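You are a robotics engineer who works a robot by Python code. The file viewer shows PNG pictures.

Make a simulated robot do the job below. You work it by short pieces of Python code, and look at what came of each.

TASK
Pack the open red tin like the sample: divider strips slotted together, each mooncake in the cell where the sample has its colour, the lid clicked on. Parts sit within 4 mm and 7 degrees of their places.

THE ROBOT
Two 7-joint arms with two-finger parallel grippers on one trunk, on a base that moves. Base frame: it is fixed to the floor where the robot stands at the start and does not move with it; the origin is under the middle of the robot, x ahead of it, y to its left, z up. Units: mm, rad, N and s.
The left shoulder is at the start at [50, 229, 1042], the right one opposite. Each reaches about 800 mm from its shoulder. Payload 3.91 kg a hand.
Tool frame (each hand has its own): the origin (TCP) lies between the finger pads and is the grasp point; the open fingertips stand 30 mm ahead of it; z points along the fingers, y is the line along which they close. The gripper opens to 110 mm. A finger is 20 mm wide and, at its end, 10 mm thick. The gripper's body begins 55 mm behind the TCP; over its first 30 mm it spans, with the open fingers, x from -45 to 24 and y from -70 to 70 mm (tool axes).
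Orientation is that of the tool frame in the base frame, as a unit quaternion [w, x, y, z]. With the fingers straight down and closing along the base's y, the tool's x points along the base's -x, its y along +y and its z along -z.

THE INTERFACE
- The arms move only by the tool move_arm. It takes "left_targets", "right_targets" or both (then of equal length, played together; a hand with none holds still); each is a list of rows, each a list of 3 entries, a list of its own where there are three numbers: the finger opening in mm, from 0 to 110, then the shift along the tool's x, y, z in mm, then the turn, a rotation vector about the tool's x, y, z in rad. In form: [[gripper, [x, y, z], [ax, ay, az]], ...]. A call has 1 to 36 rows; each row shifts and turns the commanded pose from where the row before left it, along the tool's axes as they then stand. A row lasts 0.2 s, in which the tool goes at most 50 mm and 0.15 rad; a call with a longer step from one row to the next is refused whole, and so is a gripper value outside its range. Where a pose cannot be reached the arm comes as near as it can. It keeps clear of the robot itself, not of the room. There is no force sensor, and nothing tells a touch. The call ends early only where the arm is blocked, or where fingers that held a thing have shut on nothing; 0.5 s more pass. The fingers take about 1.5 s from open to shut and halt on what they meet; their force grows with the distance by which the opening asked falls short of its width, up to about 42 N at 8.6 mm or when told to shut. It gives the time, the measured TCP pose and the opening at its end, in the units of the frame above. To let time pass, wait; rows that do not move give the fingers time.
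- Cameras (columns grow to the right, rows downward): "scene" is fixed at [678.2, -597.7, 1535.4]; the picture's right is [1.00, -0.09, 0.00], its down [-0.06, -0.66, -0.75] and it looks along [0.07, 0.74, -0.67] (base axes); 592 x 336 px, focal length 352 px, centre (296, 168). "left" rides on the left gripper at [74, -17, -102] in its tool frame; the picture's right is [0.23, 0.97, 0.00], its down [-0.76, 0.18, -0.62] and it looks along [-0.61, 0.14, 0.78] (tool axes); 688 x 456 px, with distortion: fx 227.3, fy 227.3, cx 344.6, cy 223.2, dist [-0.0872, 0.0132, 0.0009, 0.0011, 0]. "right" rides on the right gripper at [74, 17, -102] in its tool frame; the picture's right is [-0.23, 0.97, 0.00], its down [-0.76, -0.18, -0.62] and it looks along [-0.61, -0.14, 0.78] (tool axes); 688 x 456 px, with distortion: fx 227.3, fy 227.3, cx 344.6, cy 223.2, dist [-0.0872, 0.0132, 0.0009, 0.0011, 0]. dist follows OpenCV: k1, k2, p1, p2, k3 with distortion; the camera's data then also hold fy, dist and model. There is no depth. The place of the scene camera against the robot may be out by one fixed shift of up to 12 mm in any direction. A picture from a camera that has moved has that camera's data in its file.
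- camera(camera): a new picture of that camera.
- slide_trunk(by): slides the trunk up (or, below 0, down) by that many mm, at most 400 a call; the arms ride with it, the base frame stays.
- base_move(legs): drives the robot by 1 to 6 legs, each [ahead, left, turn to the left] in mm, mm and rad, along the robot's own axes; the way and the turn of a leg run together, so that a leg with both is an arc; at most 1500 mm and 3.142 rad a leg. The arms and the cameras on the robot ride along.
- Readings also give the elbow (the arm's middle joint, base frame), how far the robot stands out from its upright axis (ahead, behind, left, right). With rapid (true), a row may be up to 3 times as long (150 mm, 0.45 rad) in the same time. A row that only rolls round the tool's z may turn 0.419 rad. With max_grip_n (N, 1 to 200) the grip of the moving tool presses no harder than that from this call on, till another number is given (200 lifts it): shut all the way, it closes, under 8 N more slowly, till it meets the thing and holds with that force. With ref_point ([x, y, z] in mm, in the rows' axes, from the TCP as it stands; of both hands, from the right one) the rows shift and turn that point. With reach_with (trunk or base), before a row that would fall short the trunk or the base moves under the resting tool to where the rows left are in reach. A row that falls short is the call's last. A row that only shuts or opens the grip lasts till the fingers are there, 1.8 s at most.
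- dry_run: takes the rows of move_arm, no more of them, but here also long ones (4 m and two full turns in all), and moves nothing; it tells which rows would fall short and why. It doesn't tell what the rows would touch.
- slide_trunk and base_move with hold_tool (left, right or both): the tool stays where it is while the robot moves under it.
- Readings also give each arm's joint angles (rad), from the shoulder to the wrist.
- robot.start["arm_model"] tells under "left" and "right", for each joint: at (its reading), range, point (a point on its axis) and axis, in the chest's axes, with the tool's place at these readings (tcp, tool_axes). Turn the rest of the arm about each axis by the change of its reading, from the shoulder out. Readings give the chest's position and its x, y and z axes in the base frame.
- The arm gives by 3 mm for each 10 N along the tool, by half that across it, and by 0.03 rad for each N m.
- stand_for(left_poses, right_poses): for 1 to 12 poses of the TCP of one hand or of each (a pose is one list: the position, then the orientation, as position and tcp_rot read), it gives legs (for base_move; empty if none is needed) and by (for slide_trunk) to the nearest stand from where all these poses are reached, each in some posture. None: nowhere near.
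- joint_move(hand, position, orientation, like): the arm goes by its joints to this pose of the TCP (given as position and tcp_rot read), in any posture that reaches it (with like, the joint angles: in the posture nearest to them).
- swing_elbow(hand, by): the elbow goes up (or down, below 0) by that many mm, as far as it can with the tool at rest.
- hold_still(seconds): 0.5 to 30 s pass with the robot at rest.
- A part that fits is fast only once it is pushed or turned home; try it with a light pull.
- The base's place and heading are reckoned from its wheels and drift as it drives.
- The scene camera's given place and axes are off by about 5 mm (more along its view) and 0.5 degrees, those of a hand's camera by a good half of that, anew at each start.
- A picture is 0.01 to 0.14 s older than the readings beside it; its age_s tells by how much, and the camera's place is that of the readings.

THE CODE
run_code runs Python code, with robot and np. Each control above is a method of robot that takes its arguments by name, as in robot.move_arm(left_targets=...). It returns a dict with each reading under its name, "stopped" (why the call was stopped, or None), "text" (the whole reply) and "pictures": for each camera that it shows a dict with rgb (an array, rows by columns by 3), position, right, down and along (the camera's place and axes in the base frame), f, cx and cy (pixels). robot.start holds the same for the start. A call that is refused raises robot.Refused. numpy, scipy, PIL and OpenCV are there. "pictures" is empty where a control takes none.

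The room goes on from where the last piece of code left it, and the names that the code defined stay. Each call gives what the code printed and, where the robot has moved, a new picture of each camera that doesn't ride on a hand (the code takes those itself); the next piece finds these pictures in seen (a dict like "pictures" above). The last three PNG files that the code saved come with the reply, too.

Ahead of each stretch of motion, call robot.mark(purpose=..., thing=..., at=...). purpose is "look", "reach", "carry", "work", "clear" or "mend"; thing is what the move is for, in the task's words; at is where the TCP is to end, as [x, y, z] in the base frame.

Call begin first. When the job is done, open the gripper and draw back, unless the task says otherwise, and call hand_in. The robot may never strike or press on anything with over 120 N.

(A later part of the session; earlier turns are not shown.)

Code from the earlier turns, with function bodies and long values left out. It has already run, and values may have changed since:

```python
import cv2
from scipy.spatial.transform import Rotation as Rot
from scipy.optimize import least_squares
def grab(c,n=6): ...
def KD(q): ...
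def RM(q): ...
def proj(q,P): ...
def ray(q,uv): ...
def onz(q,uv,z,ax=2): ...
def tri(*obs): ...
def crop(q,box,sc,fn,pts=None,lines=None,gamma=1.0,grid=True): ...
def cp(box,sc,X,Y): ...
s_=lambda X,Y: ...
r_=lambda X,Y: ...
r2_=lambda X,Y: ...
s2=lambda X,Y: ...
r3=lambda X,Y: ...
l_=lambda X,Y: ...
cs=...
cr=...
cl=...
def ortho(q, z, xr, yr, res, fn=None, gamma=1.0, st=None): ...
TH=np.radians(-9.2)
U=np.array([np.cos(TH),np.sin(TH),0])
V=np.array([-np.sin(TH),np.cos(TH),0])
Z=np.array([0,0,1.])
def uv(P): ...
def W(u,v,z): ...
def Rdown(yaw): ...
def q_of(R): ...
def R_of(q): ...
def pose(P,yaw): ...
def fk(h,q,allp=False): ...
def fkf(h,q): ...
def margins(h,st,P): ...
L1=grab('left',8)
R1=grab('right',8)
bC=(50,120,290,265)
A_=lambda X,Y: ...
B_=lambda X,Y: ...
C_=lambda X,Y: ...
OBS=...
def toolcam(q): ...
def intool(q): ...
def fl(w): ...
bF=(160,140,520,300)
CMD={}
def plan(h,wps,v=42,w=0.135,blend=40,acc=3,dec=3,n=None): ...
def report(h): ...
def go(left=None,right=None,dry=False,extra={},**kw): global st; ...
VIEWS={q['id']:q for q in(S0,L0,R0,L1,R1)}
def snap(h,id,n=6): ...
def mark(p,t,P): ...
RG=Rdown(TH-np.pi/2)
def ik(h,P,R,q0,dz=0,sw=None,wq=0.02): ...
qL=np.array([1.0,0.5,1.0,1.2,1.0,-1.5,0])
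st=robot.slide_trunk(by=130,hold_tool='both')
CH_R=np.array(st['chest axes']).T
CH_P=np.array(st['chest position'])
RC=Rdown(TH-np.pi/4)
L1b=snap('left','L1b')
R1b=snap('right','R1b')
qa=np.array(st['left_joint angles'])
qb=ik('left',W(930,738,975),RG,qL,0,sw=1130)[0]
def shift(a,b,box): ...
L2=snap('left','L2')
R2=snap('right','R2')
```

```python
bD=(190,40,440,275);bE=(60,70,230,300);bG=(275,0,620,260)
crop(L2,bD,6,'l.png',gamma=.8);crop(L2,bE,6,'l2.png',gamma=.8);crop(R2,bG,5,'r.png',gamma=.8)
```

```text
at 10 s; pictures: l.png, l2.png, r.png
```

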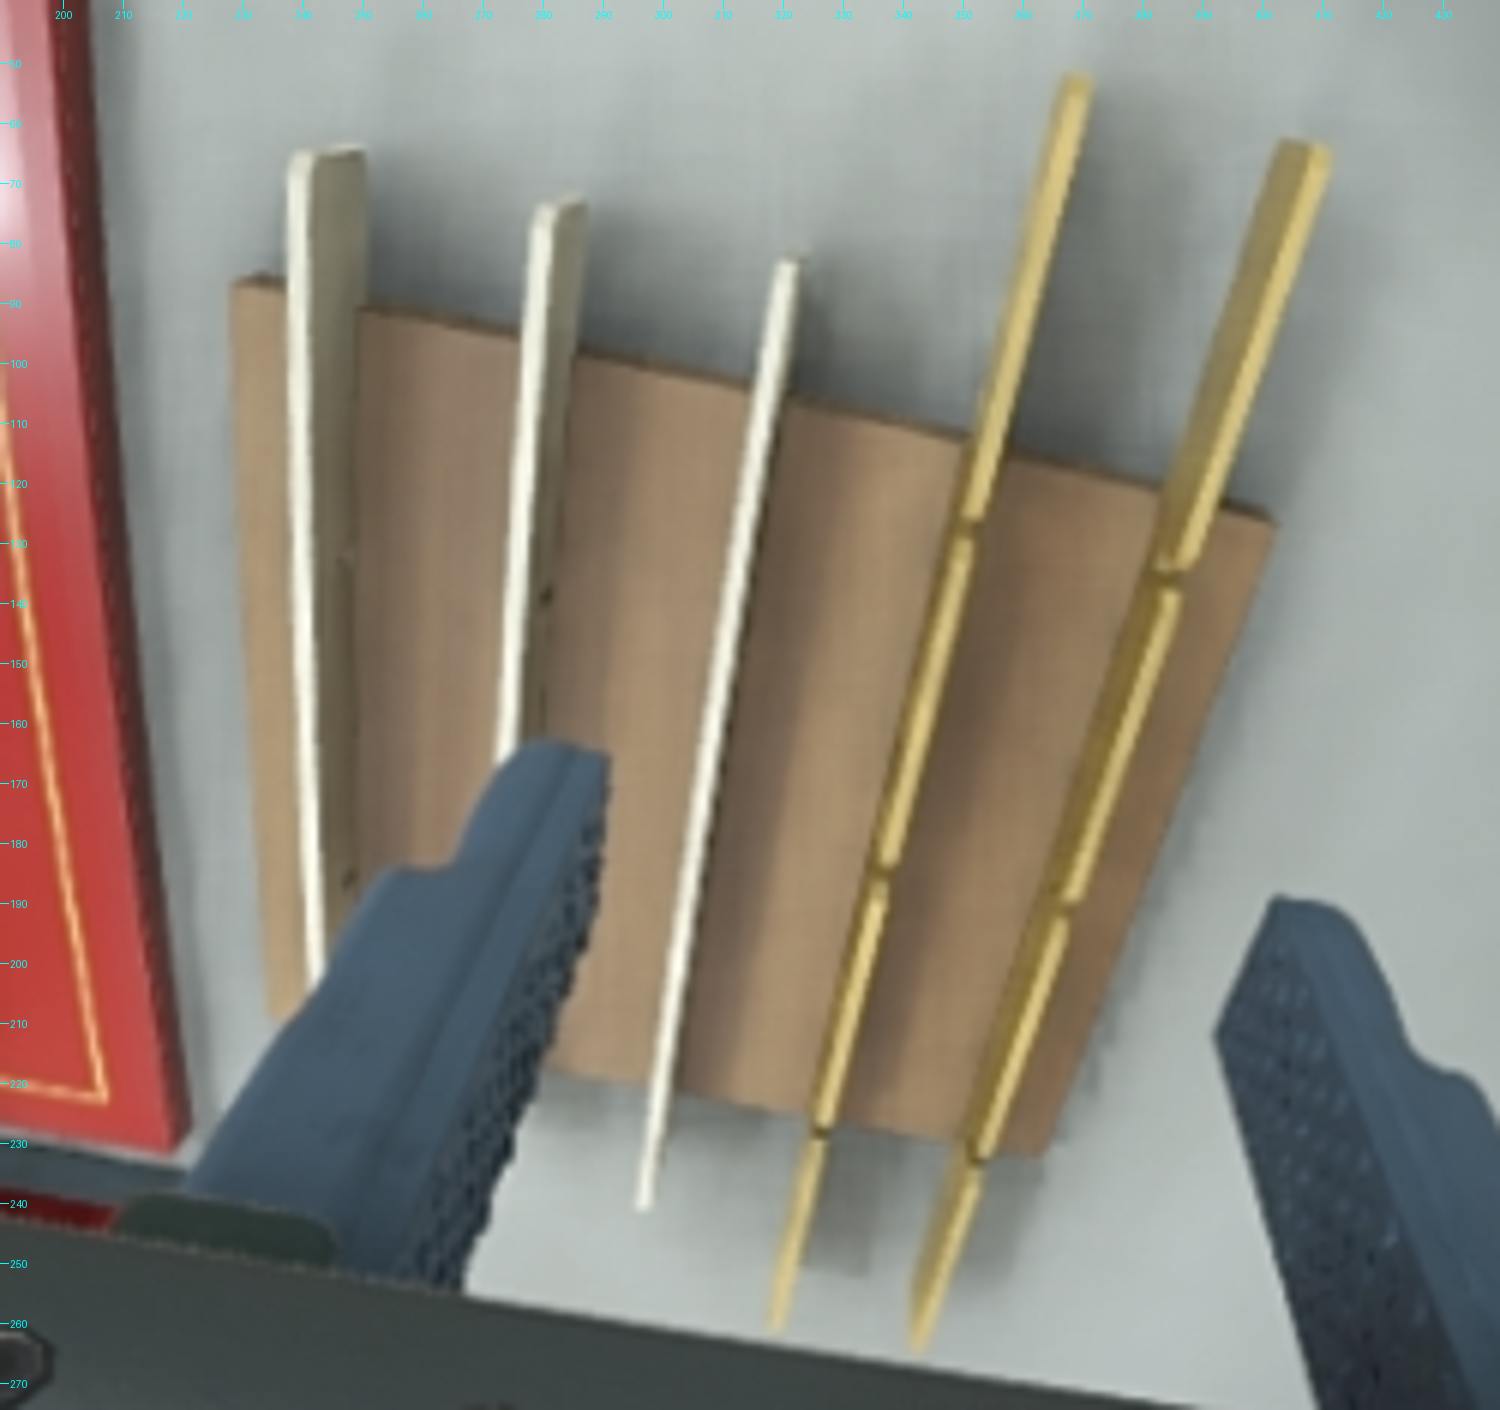

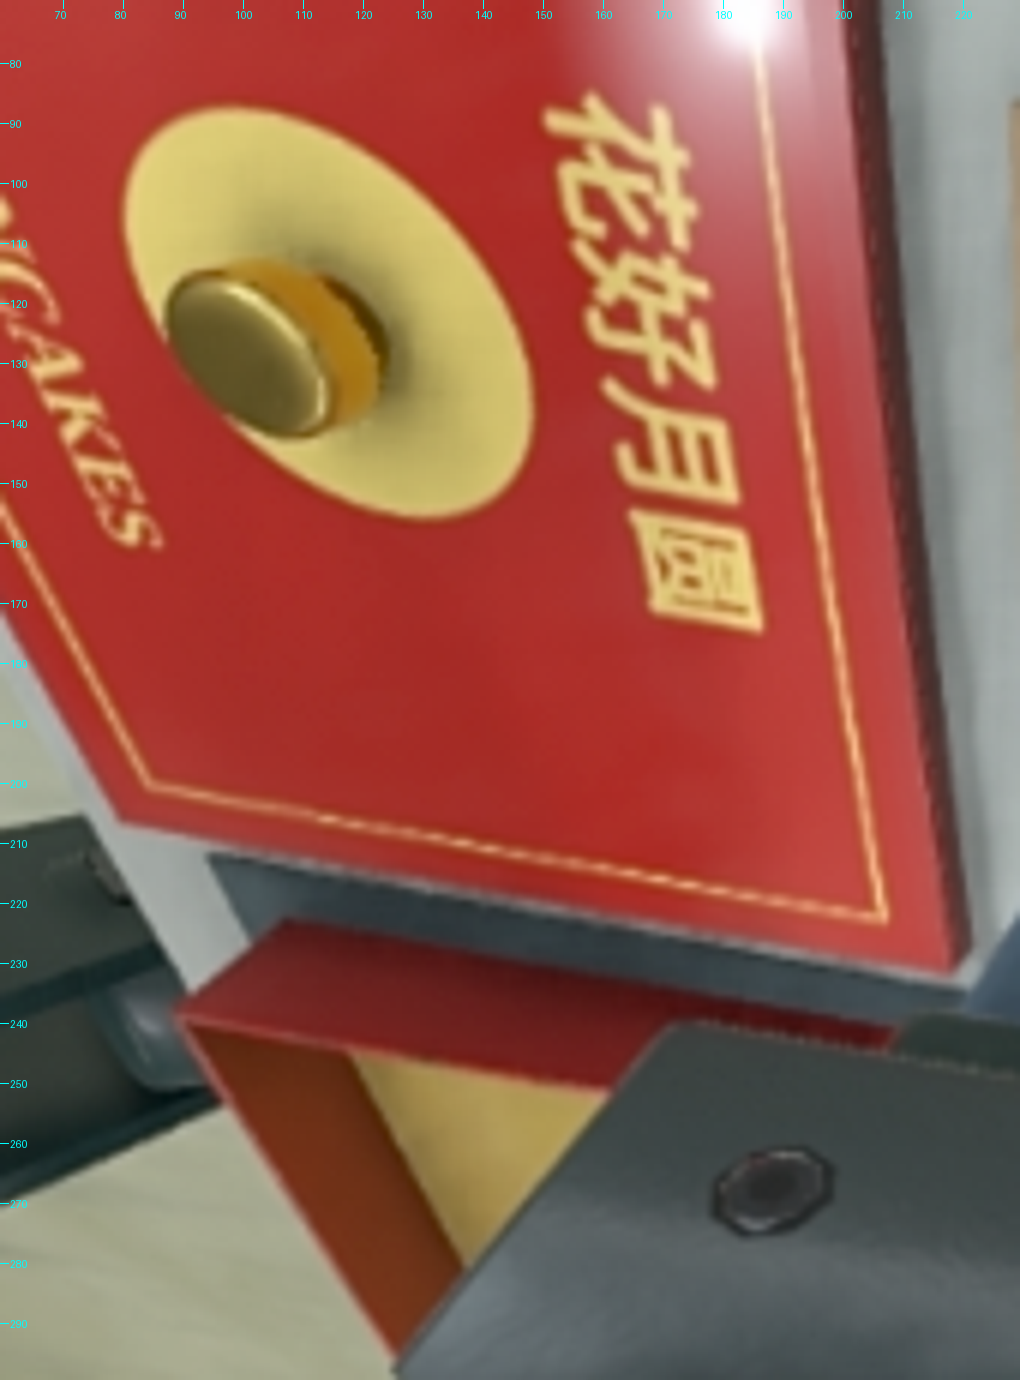

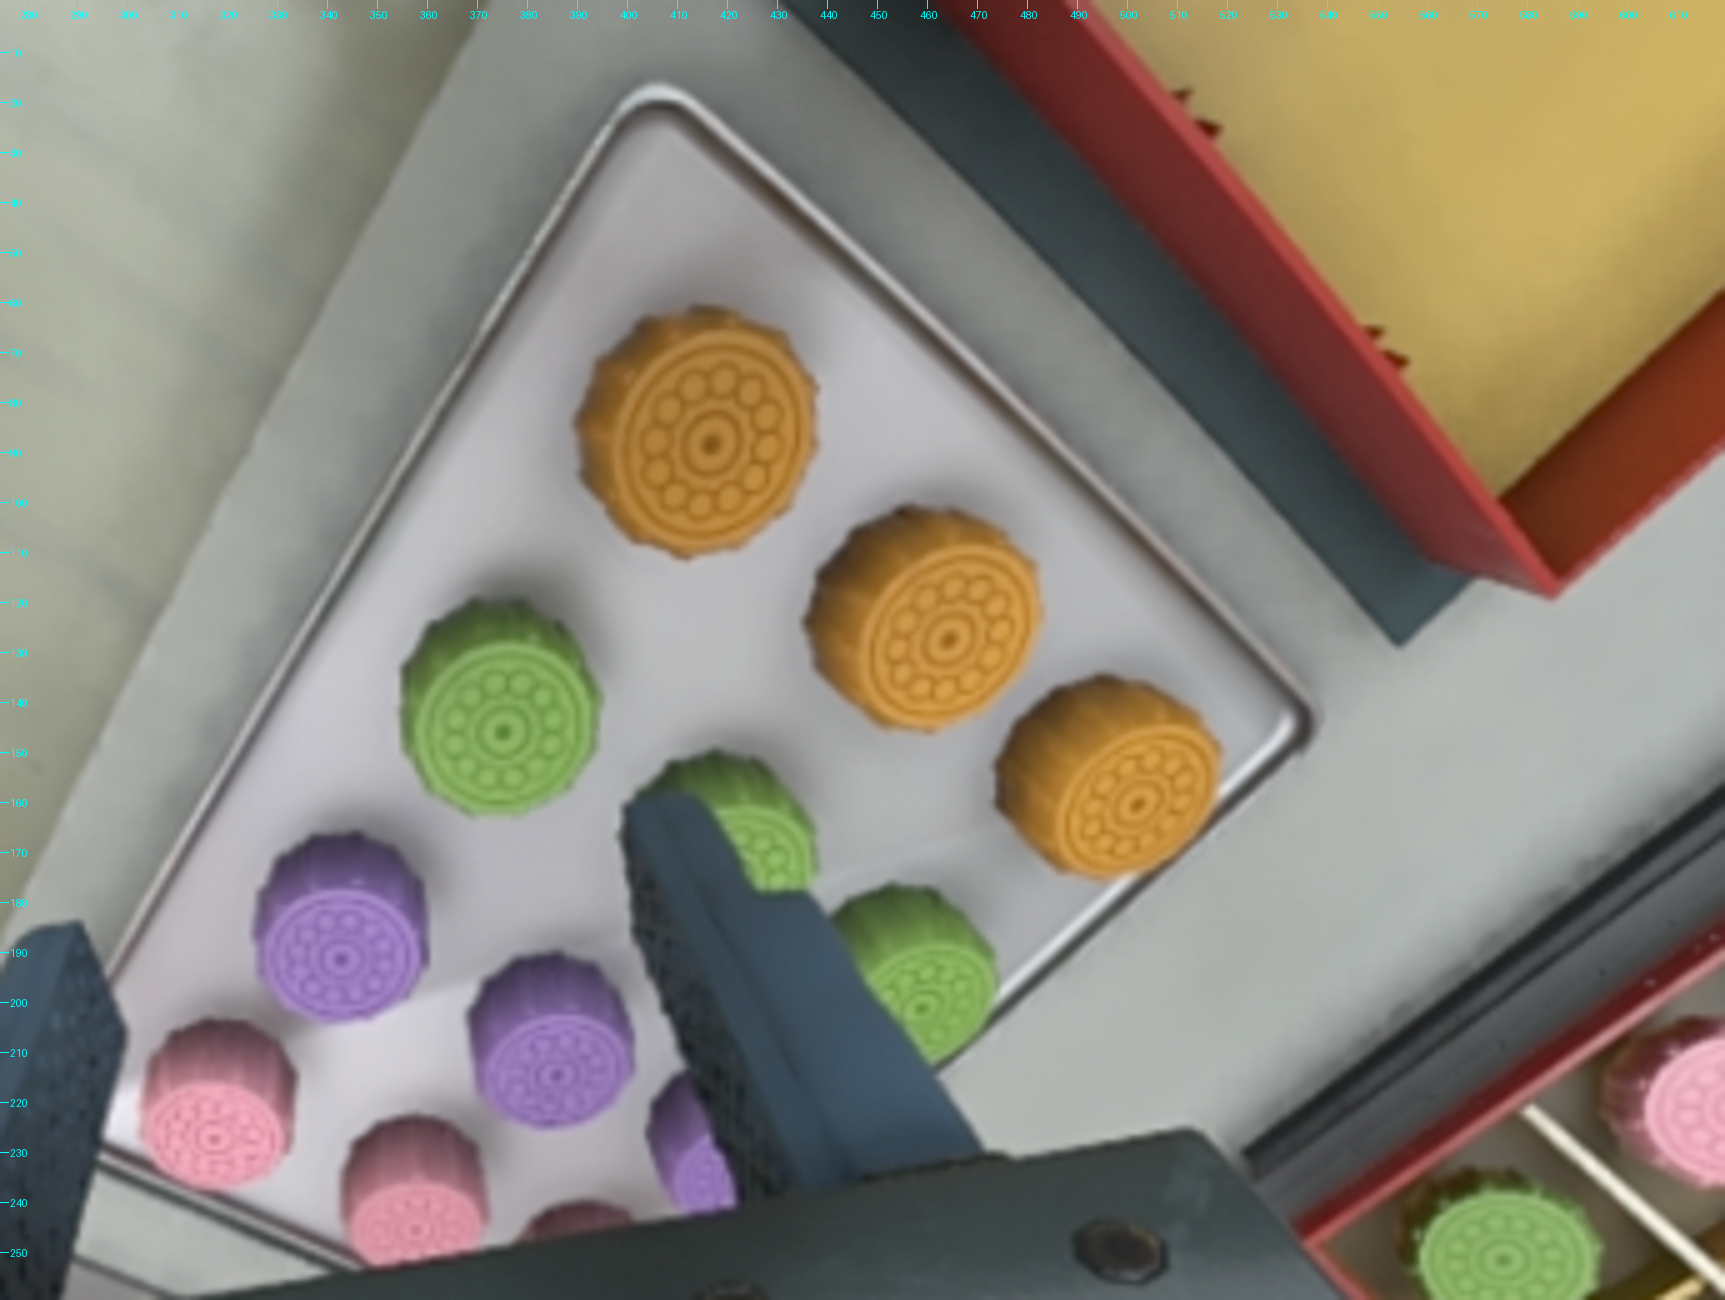

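```python
bH=(55,0,300,205);bI=(0,0,300,175)
crop(R1,bH,6,'r.png',gamma=.9);crop(L1,bI,5,'l.png',gamma=.8)
crop(R2,(520,150,688,370),7,'r2.png',gamma=.8)
```

```text
at 10 s; pictures: r.png, l.png, r2.png
```

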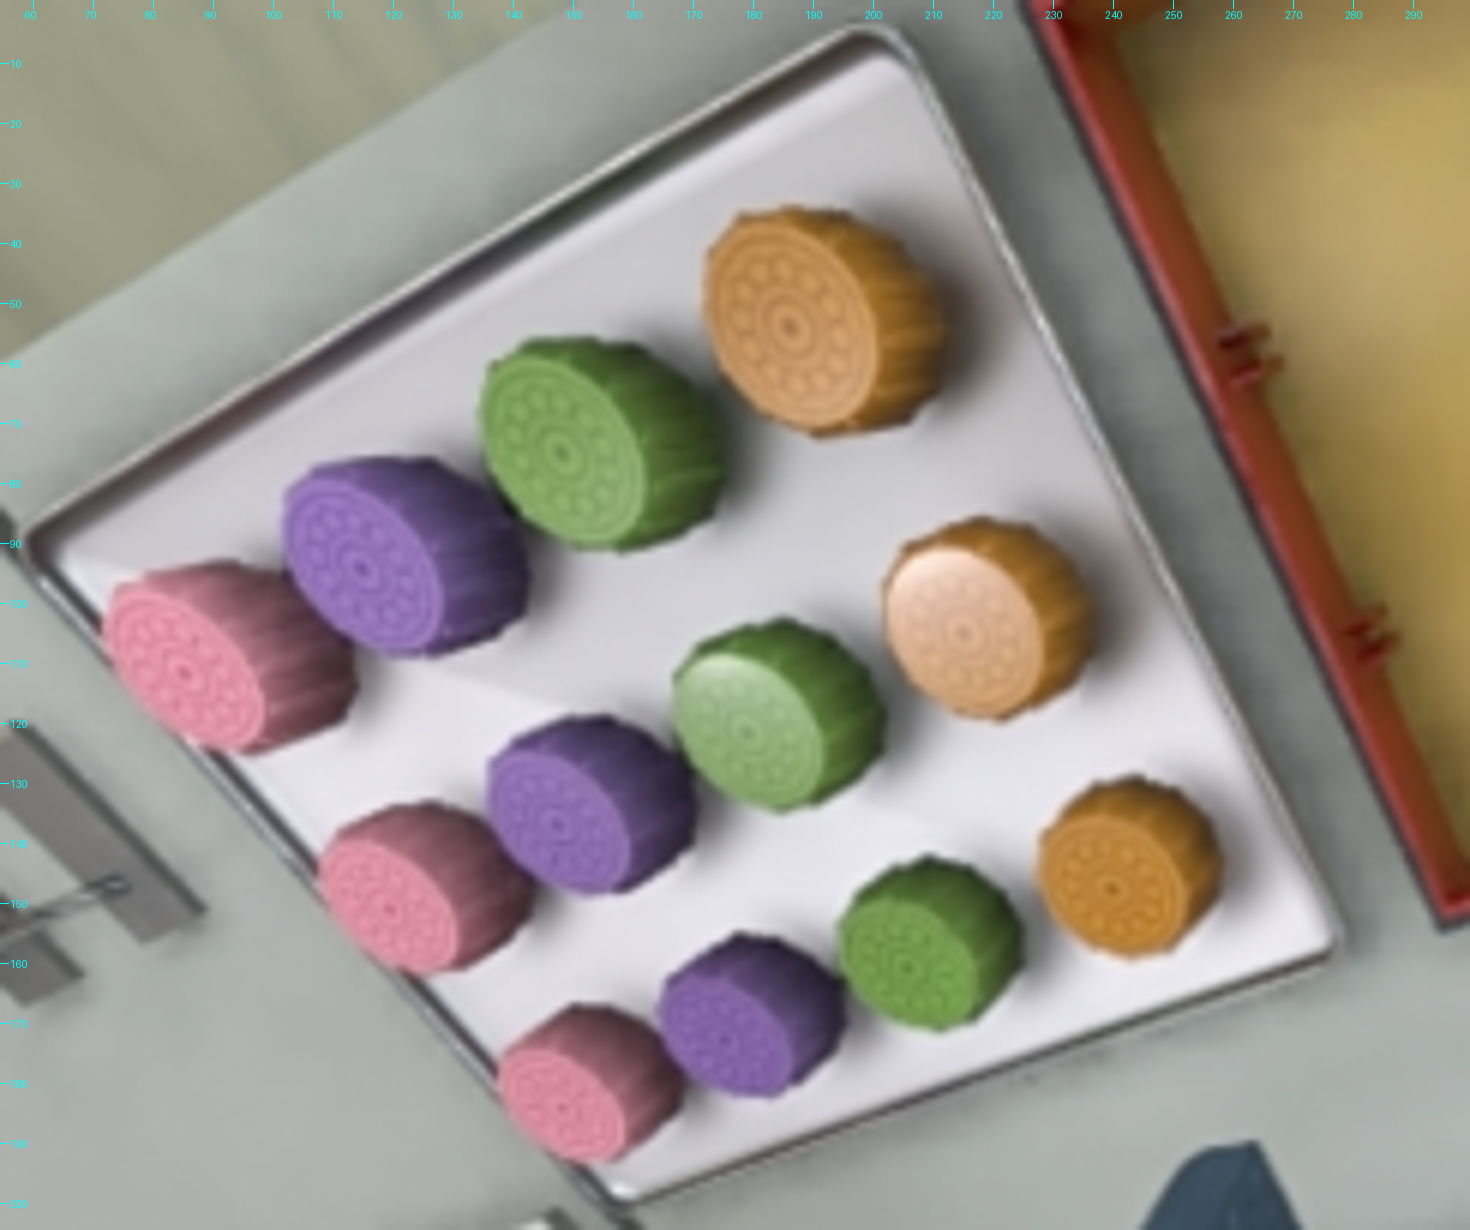

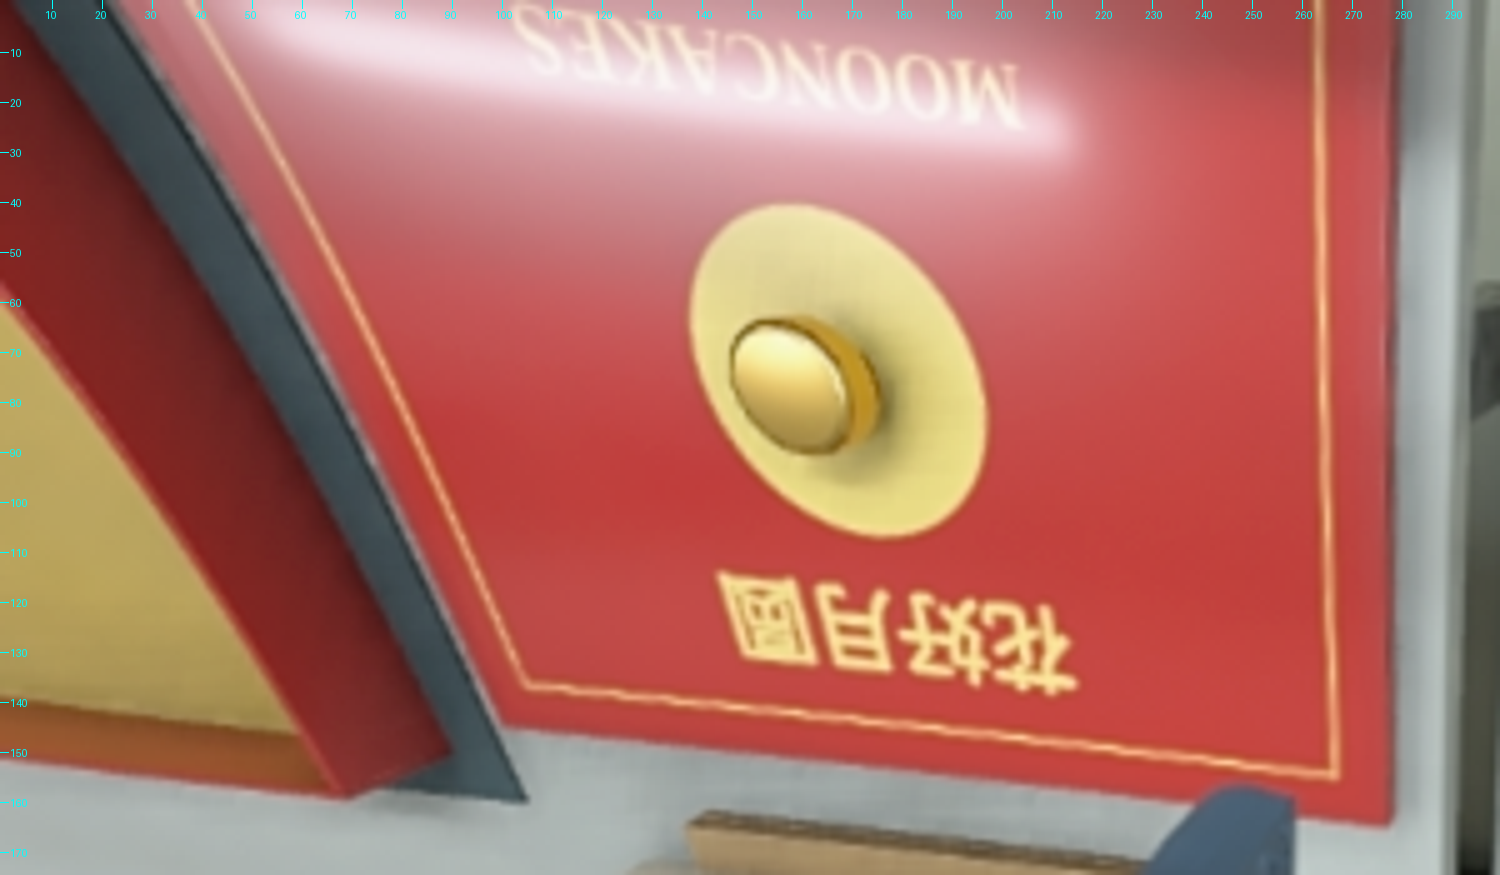

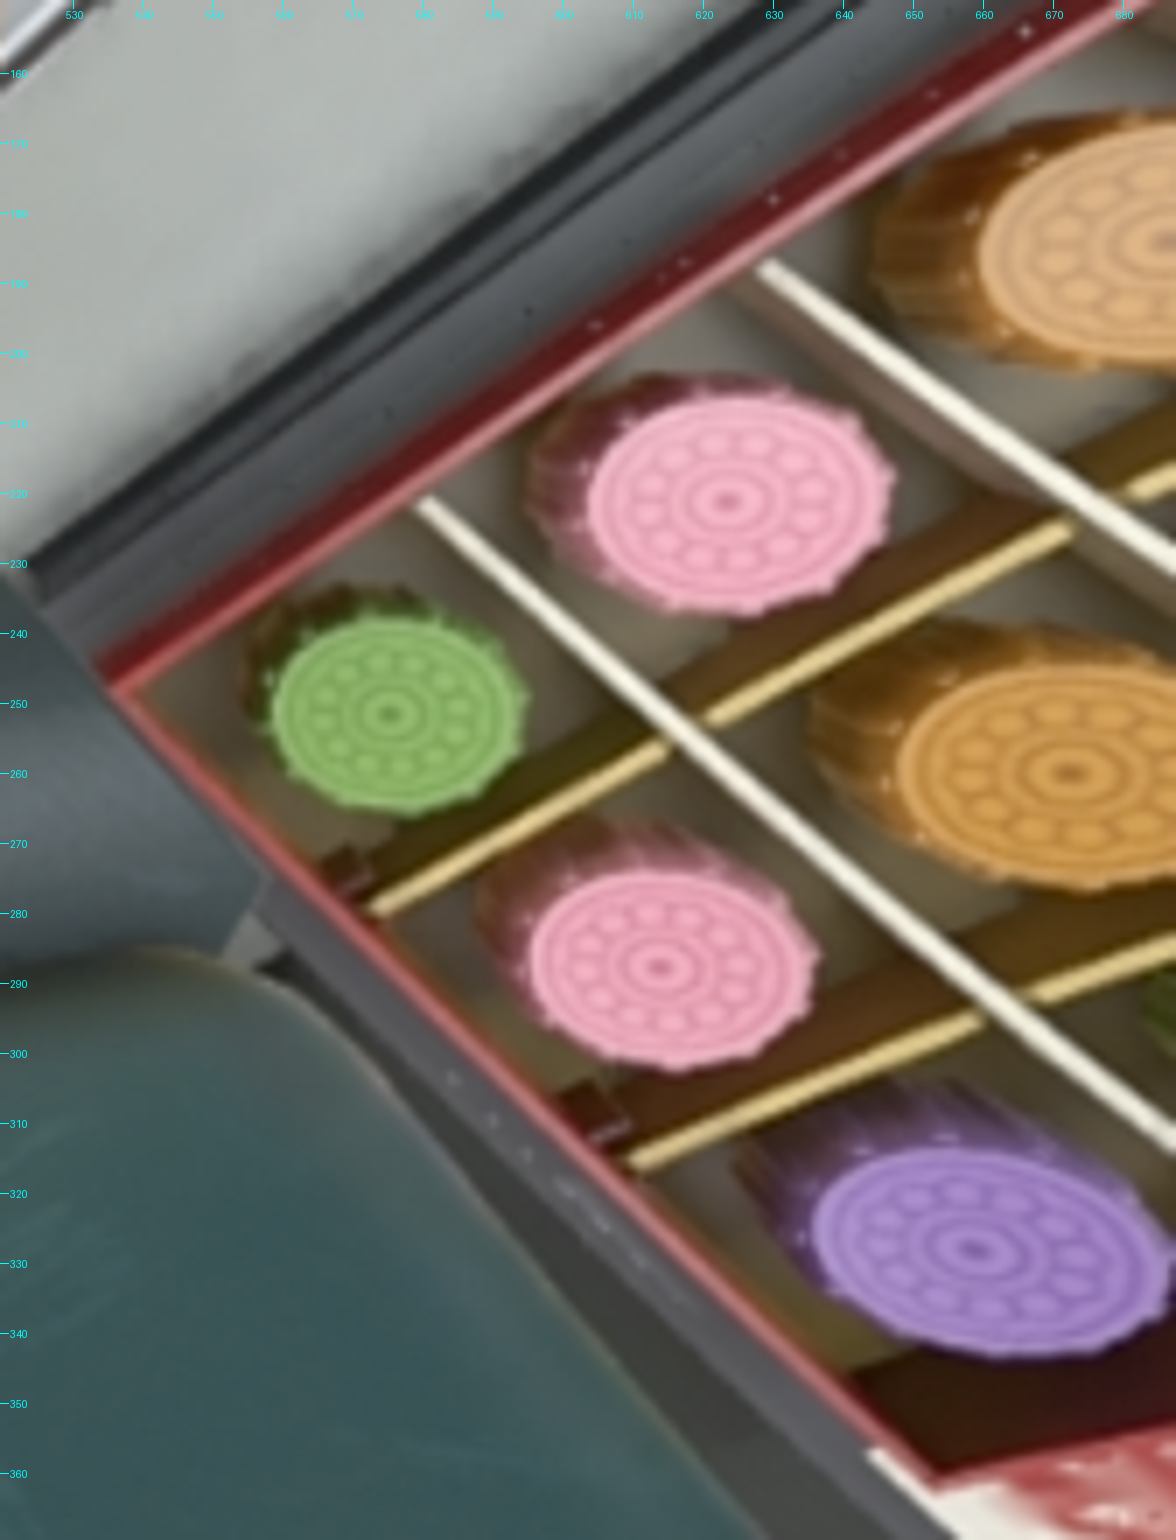

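```python
RW=np.array([U,V,Z])  # base -> table coords
D_=lambda X,Y:(L2,cp(bD,6,X,Y));E_=lambda X,Y:(L2,cp(bE,6,X,Y));G_=lambda X,Y:(R2,cp(bG,5,X,Y));H_=lambda X,Y:(R1,cp(bH,6,X,Y));I_=lambda X,Y:(L1,cp(bI,5,X,Y))
def add(k,*o): OBS.setdefault(k,[]).extend(o)
for k in cs:
    OBS[k]=[s2(*cs[k])]
    if k in cr:add(k,r3(*cr[k]))
    if k in cl:add(k,l_(*cl[k]))
for k,p in {'o0':(790,326),'o1':(964,634),'o2':(1112,889),'g0':(562,452),'g1':(748,731),'g2':(908,968),'v0':(361,569),'v1':(559,824),'v2':(726,1040),'p0':(185,672),'p1':(390,908),'p2':(562,1107)}.items():add(k,H_(*p))
for k,p in {'o0':(712,444),'o1':(949,639),'o2':(1138,804),'g0':(504,732),'g2':(922,1007),'v0':(342,959),'v1':(557,1075),'p0':(215,1139),'p1':(416,1229)}.items():add(k,G_(*p))
add('tinFR',G_(1555,600));add('matFR',G_(1399,648))
add('rackNL',D_(231,283));add('lidlineFR',D_(105,1100));add('lidFR',D_(173,1155));add('w3R',D_(644,1211));add('g1R',D_(776,1333))
add('w1L',D_(298,160));add('w2L',D_(543,211));add('w3L',D_(788,260));add('g1L',D_(1077,82));add('g2L',D_(1322,152))
OBS['lidlineNR']=[E_(150,786),s_(230,411),r_(1125,173)];OBS['lidNR']=[E_(120,822),s_(187,430),r_(1110,127)]
OBS['tinNL']=[E_(173,1015),s_(224,425),r_(1052,238)];OBS['tinNLb']=[E_(286,918),r_(967,181)];OBS['matNL']=[E_(204,853),r_(1033,134)]
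OBS['matNR']=[s_(40,1067),l_(1083,377),r_(178,162)];OBS['tinNR']=[s_(91,939),l_(1051,552)]
OBS['ch1']=[E_(763,633),I_(742,658)];OBS['ch2']=[E_(628,510),I_(797,577)];OBS['ch3']=[E_(651,613),I_(718,571)]
OBS['knob']=[E_(247,357),I_(789,385),s_(496,203),r_(1317,408)]
OBS['g1sL']=[D_(967,528),A_(1025,866)];OBS['g1sM']=[D_(881,879),A_(733,941)];OBS['g1sR']=[D_(819,1137),A_(441,1016)]
OBS['g2sL']=[D_(1179,581),A_(976,1012)];OBS['g2sM']=[D_(1066,912),A_(697,1081)];OBS['g2sR']=[D_(978,1163),A_(419,1151)]
bR=(180,135,540,295)
FING=[('left',110,1,-1,cp(bC,6,1254,237)),('left',110,-1,-1,cp(bC,6,1252,398)),('left',110,1,1,cp(bF,4,1080,222)),('left',110,-1,1,cp(bF,4,1034,313)),
('left',70.2,1,-1,cp(bD,6,611,754)),('left',70.2,1,1,cp(bD,6,1277,895)),('left',70.2,-1,1,cp(bD,6,1214,1037)),
('right',110,1,-1,cp(bR,4,337,221)),('right',110,-1,-1,cp(bR,4,382,311)),('right',110,1,1,cp(bR,4,1005,78)),('right',110,-1,1,cp(bR,4,1006,185)),
('right',70.4,1,-1,cp(bG,5,79,920)),('right',70.4,-1,-1,cp(bG,5,128,1037)),('right',70.4,1,1,cp(bG,5,623,804))]
SCR=[('left',-1,0,cp(bE,6,773,1190)),('left',-1,1,cp(bF,4,446,566)),('left',1,1,(450,304.5)),('left',1,0,(507.5,310.6)),
('right',-1,0,(197.2,294.7)),('right',-1,1,cp(bR,4,290,612)),('right',1,1,cp(bR,4,967,512)),('right',1,0,cp(bG,5,1121,1250))]
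GROUPS=[list(cs),['lidlineFR','lidFR','lidlineFL','lidFL','lidlineNR','lidNR','ch1','ch2','ch3'],['tinFL','tinFR','tinNL','tinNR'],['matFL','matFR','matNL','matNR'],['rackNR','rackNL'],['g1sL','g1sM','g1sR','g2sL','g2sM','g2sR']]
def nominal():
    N={}
    for h in('left','right'):
        T=[toolcam(q) for q in VIEWS.values() if q['name']==h]
        N[h]=[np.mean([t[0] for t in T],0),Rot.from_matrix([t[1] for t in T]).mean().as_matrix(),len(T)]
    F=np.diag([1,-1,1.]);G=np.diag([-1,1,1.]);a,b=N['left'][2],N['right'][2]
    p=(a*N['left'][0]+b*F@N['right'][0])/(a+b);p=np.clip(p,[73.5,-17.5,-102.5],[74.5,-16.5,-101.5])
    M=Rot.from_matrix([N['left'][1],G@N['right'][1]@F]).mean([a,b]).as_matrix()
    return {'left':(p,M),'right':(F@p,G@M@F)}
NOM=nominal();print(NOM)
def toolpose(q):
    h=q['name'];s=q['st'];p,M=NOM[h]
    Rc=RM(q).T@M; Rt=Rot.from_matrix([Rc,R_of(s[h+'_tcp_rot']).as_matrix()]).mean().as_matrix()
    P=.5*(np.array(s[h+'_position'])+q['position']-Rt@p)
    return RW@P,RW@Rt
rv=lambda a:cv2.Rodrigues(np.array(a,float))[0]
def mk(q,pos,M):
    t={k:q[k] for k in('f','cx','cy','fy','dist','rgb','name','id') if k in q};t['position']=pos;t['right'],t['down'],t['along']=M;return t
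def bundle(verbose=True):
    global MOUNT,CAM,PTS,TOOL
    ids=sorted({o[0]['id'] for v in OBS.values() for o in v});names=[k for k in OBS if len(OBS[k])>1]
    TP={i:toolpose(VIEWS[i]) for i in ids if i[0]!='S'}
    x0=np.r_[np.zeros(12),np.zeros(3),10,30,24,-60,55,30,np.zeros(6*len(ids)),np.concatenate([uv(tri(*OBS[k])[0]) for k in names])]
    def unpack(x):
        Mo={h:(NOM[h][0]+x[6*j:6*j+3],NOM[h][1]@rv(x[6*j+3:6*j+6]/1000)) for j,h in enumerate(('left','right'))}
        C={};T={}
        for j,i in enumerate(ids):
            d=x[21+6*j:27+6*j];q=VIEWS[i]
            if i[0]=='S': C[i]=mk(q,RW@q['position']+d[:3],RM(q)@RW.T@rv(d[3:]/1000));continue
            P,Rt=TP[i];P=P+d[:3];Rt=rv(d[3:]/1000)@Rt
            if i in('L0','R0'): Rb=rv([0,0,x[14]/1000]);P=Rb@P+[x[12],x[13],0];Rt=Rb@Rt
            p,M=Mo[q['name']];C[i]=mk(q,P+Rt@p,M@Rt.T);T[i]=(P,Rt)
        return Mo,C,dict(zip(names,x[21+6*len(ids):].reshape(-1,3))),T
    byv={i:[(k,o[1]) for k in names for o in OBS[k] if o[0]['id']==i] for i in ids}
    def f(x,show=False):
        Mo,C,Pt,_=unpack(x);r=[]
        for i in ids:
            e=proj(C[i],[Pt[k] for k,_ in byv[i]])-np.array([p for _,p in byv[i]])
            sg=np.array([.2 if (k in cs and i[0]=='R') else .7 if (k[0] in 'wg' and len(k)==3) else .35 for k,_ in byv[i]])
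            r+=list((e/sg[:,None]).ravel())
            if show: print(i,'rms',np.sqrt((e**2).mean()).round(2),[(k,ee.round(1)) for (k,_),ee in zip(byv[i],e) if np.abs(ee).max()>.8],x[21+6*ids.index(i):27+6*ids.index(i)])
        TC={h:mk(L1,*Mo[h]) for h in Mo}
        e=np.array([proj(TC[h],[sx*x[15],sy*w/2,x[16]])[0]-p for h,w,sx,sy,p in FING]);r+=list(e.ravel()/.4)
        e2=np.array([proj(TC[h],[x[17],sy*x[19+j],x[18]])[0]-p for h,sy,j,p in SCR]);r+=list(e2.ravel()/.5)
        if show: print('fing',e.T,'scr',e2.T)
        for g in GROUPS:
            z=np.array([Pt[k][2] for k in g if k in Pt]);r+=list((z-z.mean())/.2)
        r+=list(x[:12]/np.array([3,3,3,5,5,5]*2))+list(x[12:15]/[10,10,15])+[(x[15]-10)/.4,(x[16]-30)/.4,(x[17]-24)/10,(x[18]+60)/20]
        for j,i in enumerate(ids): r+=list(x[21+6*j:27+6*j]/([10,10,10,15,15,15] if i[0]=='S' else [.45,.45,.45,1,1,1]))
        return np.array(r)
    s=least_squares(f,x0,loss='soft_l1',f_scale=2,max_nfev=25);x=s.x
    MOUNT,CAM,PTS,TOOL=unpack(x);sd=np.sqrt(np.diag(np.linalg.inv(s.jac.T@s.jac)))
    f(x,True);print('mount',x[:12],'\n  sd',sd[:12],'\ndrift',x[12:15],'fing',x[15:21],'cost',s.cost,len(s.fun)-len(x))
    if verbose:
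        for j,k in enumerate(names):print(k,PTS[k],sd[21+6*len(ids)+3*j:][:3])
import time;t0=time.time();bundle();print(time.time()-t0)
```

```text
{'left': (array([  73.5 ,  -17.38, -102.5 ]), array([[ 0.23,  0.97, -0.  ],
       [-0.76,  0.18, -0.62],
       [-0.61,  0.14,  0.78]])), 'right': (array([  73.5 ,   17.38, -102.5 ]), array([[-0.23,  0.97,  0.  ],
       [-0.76, -0.18, -0.62],
       [-0.61, -0.14,  0.78]]))}
L0 rms 0.25 [] [ 0.17  0.11  0.18 -0.49 -0.61  1.07]
L1 rms 0.22 [] [-0.44 -0.58 -0.05 -0.4   0.7  -0.98]
L2 rms 0.19 [] [ 0.51  0.33 -0.05  0.22 -0.28 -0.31]
R0 rms 0.3 [('tinFL', array([-0.3,  1.2]))] [-0.15 -0.1   0.08  0.23  0.15 -0.37]
R1 rms 0.21 [] [-0.27  0.2   0.03 -0.45  0.05 -0.17]
R2 rms 0.09 [] [ 0.2  -0.04 -0.17 -0.2  -0.1   0.31]
S0 rms 0.14 [] [ 0.53  5.69 -9.03 -8.   -0.39 -1.46]
fing [[-0.06  0.02  0.63  0.16  0.45 -0.31 -0.13 -0.06  0.05  0.12  0.09  0.71  0.69 -0.47]
 [-0.08  0.69 -0.05 -0.22  0.35  0.04 -0.06  0.01 -0.19 -0.18  0.19  0.02 -0.14  0.03]] scr [[-0.03 -0.12 -0.09 -0.2  -0.49  0.12 -0.02 -0.34]
 [-0.4  -0.13  0.15  0.19  0.27  0.23 -0.02 -0.12]]
mount [-2.06  0.08  5.45  0.34 -4.37 -0.79 -1.79 -2.35  0.04  3.99  0.89  0.83] 
  sd [0.25 0.18 0.46 1.02 1.59 0.97 0.24 0.17 0.46 0.91 1.4  1.  ] 
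drift [8.69 4.66 2.81] fing [  9.52  29.91  22.84 -62.3   44.92  24.7 ] cost 69.55270876203767 254
w1R [820.09 573.65 828.43] [0.91 0.88 1.18]
w2R [858.31 572.84 827.99] [1.04 0.92 1.24]
w3R [896.05 572.69 828.03] [0.87 0.95 1.23]
w1L [819.58 780.27 830.16] [0.74 0.68 1.14]
w2L [857.64 780.4  829.97] [0.73 0.69 1.2 ]
w3L [896.06 781.29 829.05] [0.72 0.66 1.24]
g1R [933.37 540.1  830.83] [0.97 1.04 1.28]
g1L [933.44 815.06 829.68] [0.74 0.66 1.21]
g2L [972.11 815.32 829.4 ] [0.83 0.73 1.4 ]
rackNR [799.05 597.89 809.86] [0.57 0.56 0.77]
rackNRb [799.29 597.04 798.84] [0.58 0.57 0.85]
rackNL [799.96 756.85 810.  ] [0.56 0.53 0.78]
lidlineFR [755.45 561.85 810.13] [0.49 0.51 0.71]
lidFR [770.53 545.55 809.97] [0.52 0.55 0.72]
lidlineFL [755.63 822.88 810.12] [0.69 0.65 0.73]
lidFL [770.93 839.88 809.96] [0.72 0.68 0.73]
tinFL [786.45 511.39 840.04] [0.56 0.54 0.72]
matFL [803.58 529.69 798.81] [0.62 0.6  0.75]
tinFR [786.92 226.91 840.07] [0.68 0.55 0.73]
matFR [803.23 209.83 798.83] [0.69 0.59 0.76]
o0 [600.93 137.16 834.08] [0.45 0.47 0.71]
o1 [675.   137.17 834.02] [0.48 0.48 0.71]
o2 [748.85 136.97 834.  ] [0.56 0.5  0.72]
g0 [600.69  63.32 834.  ] [0.48 0.54 0.72]
g1 [674.5   63.38 834.04] [0.55 0.6  0.72]
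g2 [748.63  63.29 833.93] [0.6  0.58 0.72]
v0 [600.63 -10.58 833.94] [0.52 0.65 0.72]
v1 [674.45 -10.68 833.92] [0.57 0.66 0.72]
v2 [748.44 -10.3  833.91] [0.66 0.76 0.73]
p0 [600.43 -84.46 833.97] [0.57 0.78 0.72]
p1 [674.14 -84.28 833.84] [0.62 0.79 0.73]
p2 [748.16 -84.4  833.94] [0.71 0.92 0.73]
lidlineNR [563.82 561.74 810.16] [0.72 0.77 0.72]
lidNR [547.91 546.   809.95] [0.73 0.85 0.73]
tinNL [572.08 509.88 839.95] [0.72 0.93 0.73]
tinNLb [571.43 512.39 800.73] [0.82 0.9  0.92]
matNL [554.   529.85 798.83] [0.75 0.84 0.75]
matNR [554.21 210.33 798.77] [0.68 0.72 0.75]
tinNR [571.67 227.81 840.02] [0.94 0.88 0.73]
ch1 [738.88 639.59 810.14] [0.58 0.56 0.73]
ch2 [713.59 664.03 810.04] [0.55 0.57 0.72]
ch3 [713.69 639.91 810.1 ] [0.55 0.58 0.72]
knob [659.06 692.63 831.16] [0.53 0.49 0.77]
g1sL [933.47 747.17 828.69] [0.58 0.53 0.77]
g1sM [933.35 676.52 828.8 ] [0.6  0.6  0.76]
g1sR [933.49 606.96 828.8 ] [0.64 0.66 0.76]
g2sL [972.3  747.05 828.69] [0.63 0.55 0.77]
g2sM [972.07 677.15 828.69] [0.64 0.6  0.76]
g2sR [971.55 607.07 828.72] [0.68 0.66 0.76]
6.0612170696258545
at 10 s; pictures: none, as the robot has not moved
```

```python
def vs_cmd(i):
    q=VIEWS[i];P,Rt=TOOL[i];c=q['cmd']
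    print(i,'tool',P,'-cmd',P-uv(c[0]),'mrad',Rot.from_matrix(Rt@(RW@c[1].as_matrix()).T).as_rotvec()*1000)
for i in('L1','L2','R1','R2'):vs_cmd(i)
def cam(q):
    P,Rt=toolpose(q);p,M=MOUNT[q['name']];TOOL[q['id']]=(P,Rt);return mk(q,P+Rt@p,M@Rt.T)
def tcam(q): return mk(q,*MOUNT[q['name']])
mark('reach','gold divider strip',W(934,677,843))
go(left=[(W(934,677,885),None,24),(W(934,677,843),None,24)],v=36,blend=30,dec=4)
L3=snap('left','L3');c3=cam(L3);vs_cmd('L3')
def striplines(u,v,half,zt=829.5,t=1.75,ax=1):
    if ax==1: return [([u+s*t,v-half,zt],[u+s*t,v+half,zt]) for s in(1,-1)]
    return [([u-half,v+s*t,zt],[u+half,v+s*t,zt]) for s in(1,-1)]
bJ=(150,0,500,290)
crop(c3,bJ,4,'l.png',pts=[PTS[k] for k in PTS if k[:4] in('rack','lidl','lidF') or k[:3] in('g1s','g2s')],gamma=.8)
crop(c3,(0,0,688,456),2,'l2.png')
```

```text
L1 tool [ 681.25  933.77 1050.05] -cmd [-0.29 -0.21  0.25] mrad [-0.4   0.77 -0.7 ]
L2 tool [929.67 738.13 976.19] -cmd [-0.33  0.13  1.19] mrad [3.82 2.85 0.82]
R1 tool [ 744.27  328.67 1112.5 ] -cmd [ 0.32  0.2  -0.1 ] mrad [ 1.33  0.23 -0.57]
R2 tool [559.34  62.79 998.16] -cmd [-0.66  2.79 -1.84] mrad [-0.82  1.75 -4.2 ]
left t 12.1 cmd [934. 677. 843.] read-cmd [0.48 0.62 1.5 ] mrad [-2.82 -0.23 -2.31] w 24.3 stopped None | q [1.063, 0.564, -1.098, 1.141, 1.114, -1.552, -1.016] elbow [ 670.98  820.33 1046.9 ] chest [420.3, 401.7, 1171.8]
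L3 tool [934.28 677.03 845.21] -cmd [0.28 0.03 2.21] mrad [-1.52  0.06 -2.15]
at 12 s; pictures: scene, l.png, l2.png
```

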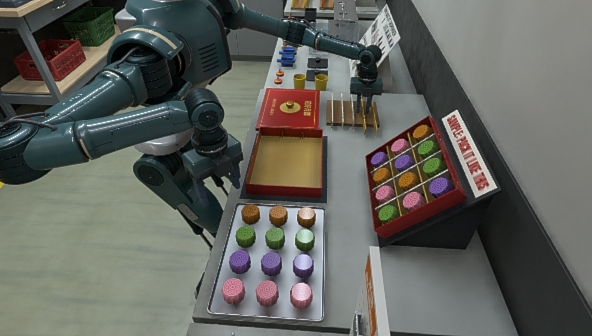

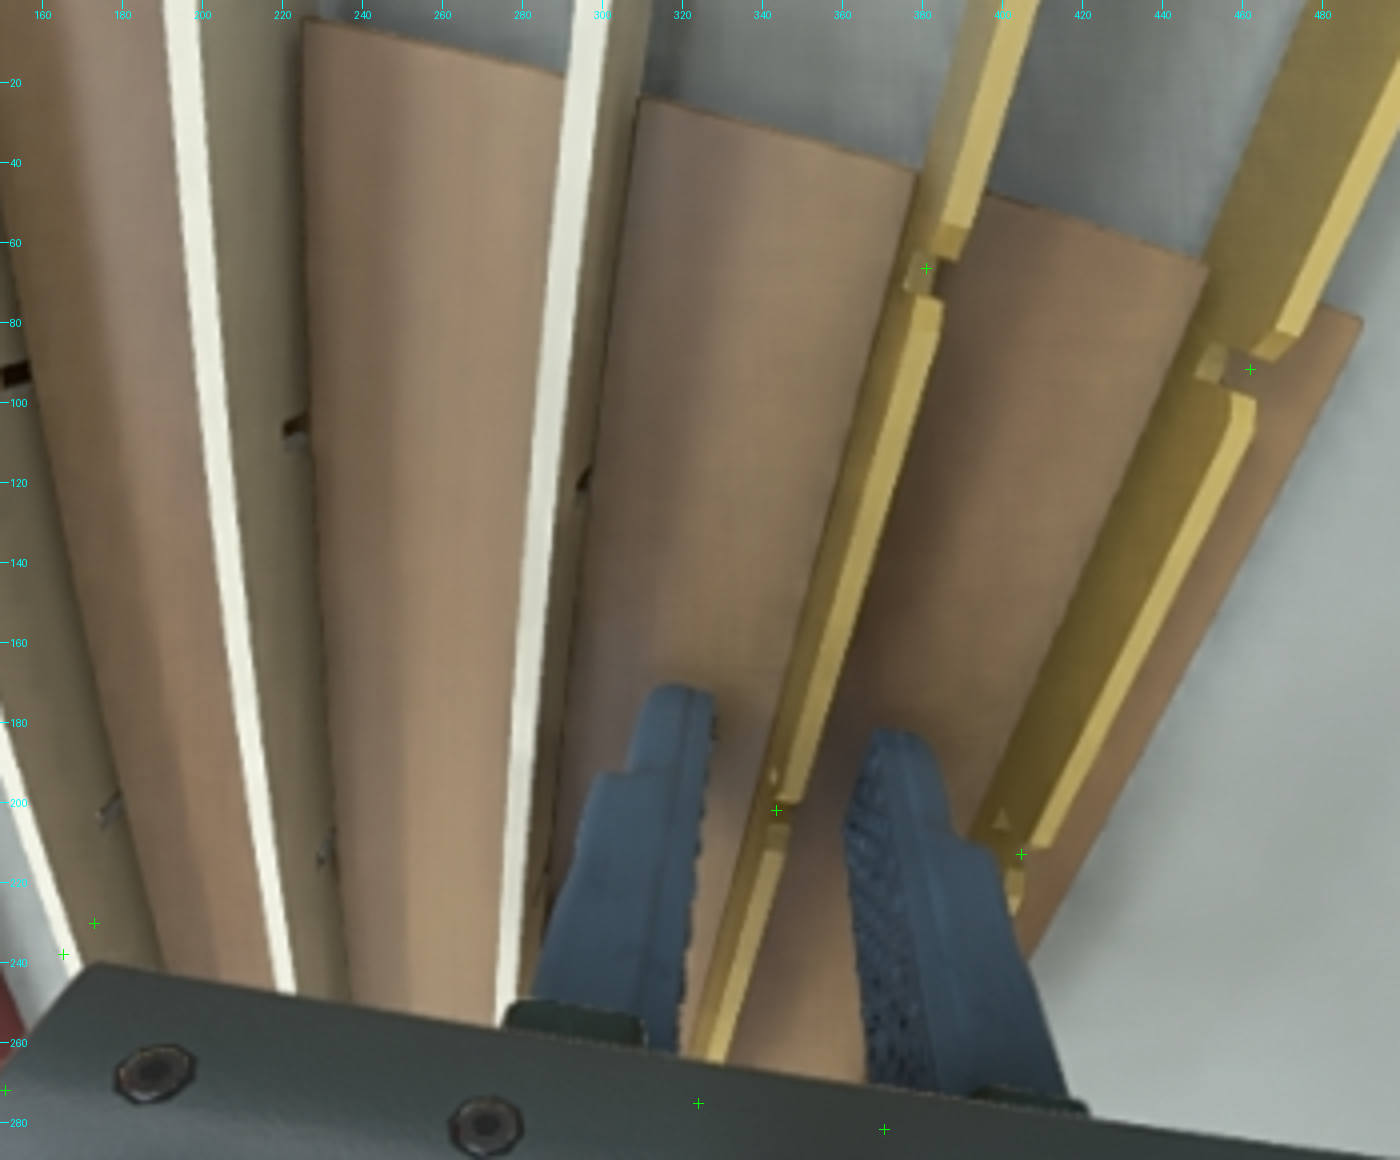

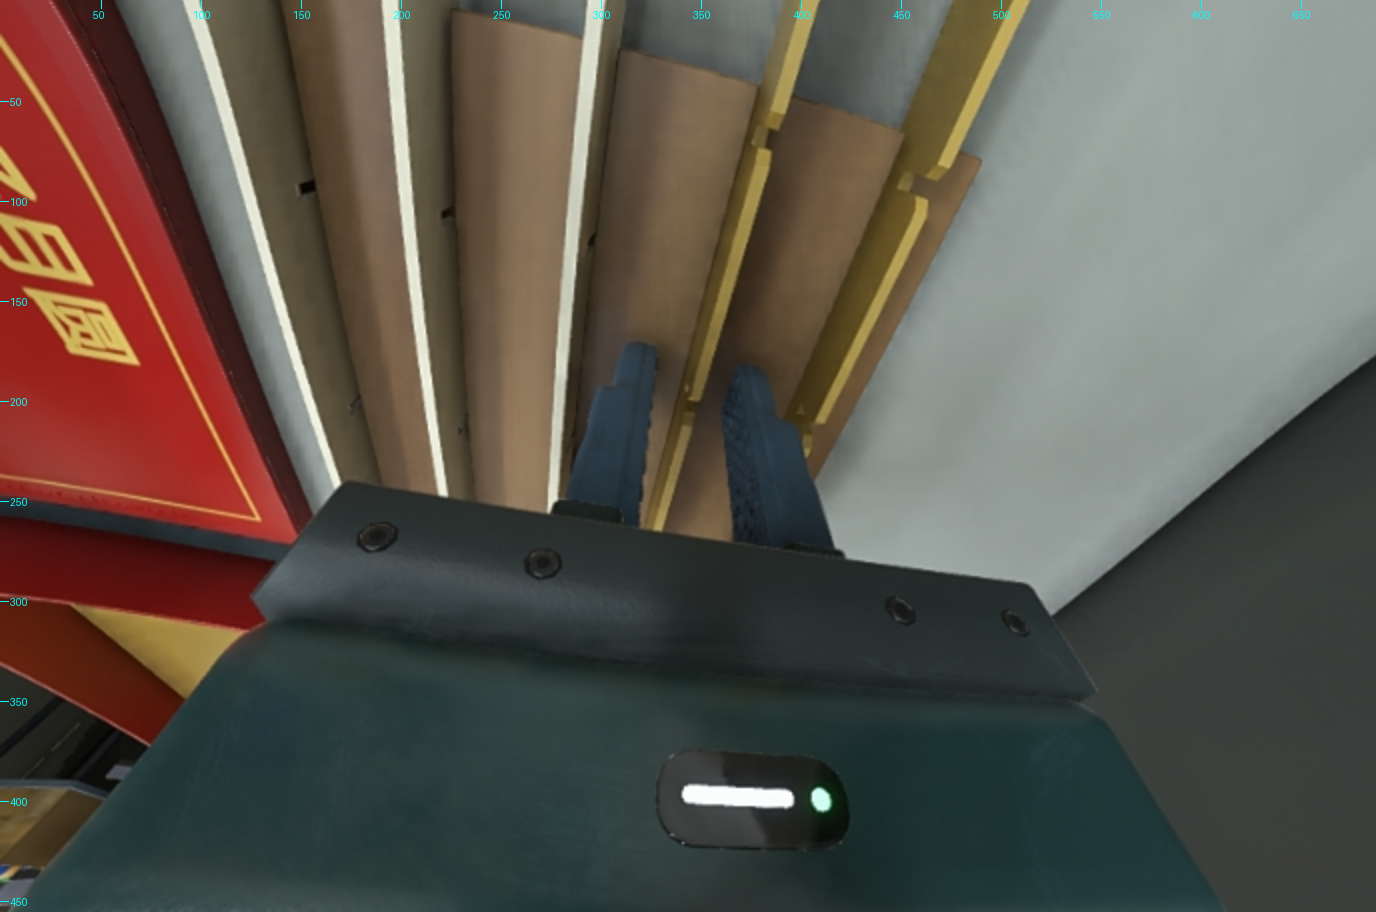

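```python
def grip(h,w,**kw):
    global st
    st=robot.move_arm(**{h+'_targets':[[w,[0,0,0],[0,0,0]]]},**kw);CMD[h][2]=w;report(h)
grip('left',0)
L4=snap('left','L4');c4=cam(L4)
assert 0.3<st['left_width']<6
TIN=np.array([679.2,369.3])
mark('carry','gold divider strip',W(TIN[0]-35,TIN[1],844))
go(left=[(W(934,677,915),None,None),(W(TIN[0]-35,TIN[1],915),None,None),(W(TIN[0]-35,TIN[1],893),None,None)],v=38,blend=[45,20],acc=4,dec=4)
L5=snap('left','L5');c5=cam(L5);vs_cmd('L5')
def rect(c,a,b,z,yaw=0):
    Rz=rv([0,0,yaw]);K=[np.array([c[0],c[1],z])+Rz@[sa*a,sb*b,0] for sa,sb in((-1,-1),(1,-1),(1,1),(-1,1))]
    return [(K[i],K[(i+1)%4]) for i in range(4)]
crop(c4,bJ,4,'l.png',gamma=.8)
crop(c5,(0,0,688,456),2,'l2.png',lines=rect(TIN,107.5,142,840))
```

```text
left t 12.8 cmd [934. 677. 843.] read-cmd [0.25 0.18 1.5 ] mrad [-1.3  -1.52 -2.31] w 2.3 stopped None | q [1.063, 0.565, -1.098, 1.147, 1.114, -1.553, -1.012] elbow [ 670.98  820.33 1046.9 ] chest [420.5, 401.6, 1171.7]
left t 16.4 cmd [644.2 369.3 893. ] read-cmd [-1.84  0.36 -2.1 ] mrad [-1.52  1.3  -2.31] w 2.3 stopped None | q [1.157, 0.051, -1.518, 1.843, 1.18, -1.705, 0.26] elbow [ 699.44  662.75 1046.4 ] chest [420.3, 401.5, 1171.5]
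L5 tool [642.11 369.15 891.52] -cmd [-2.09 -0.15 -1.48] mrad [-0.82  0.99 -2.1 ]
at 16 s; pictures: scene, l.png, l2.png
```

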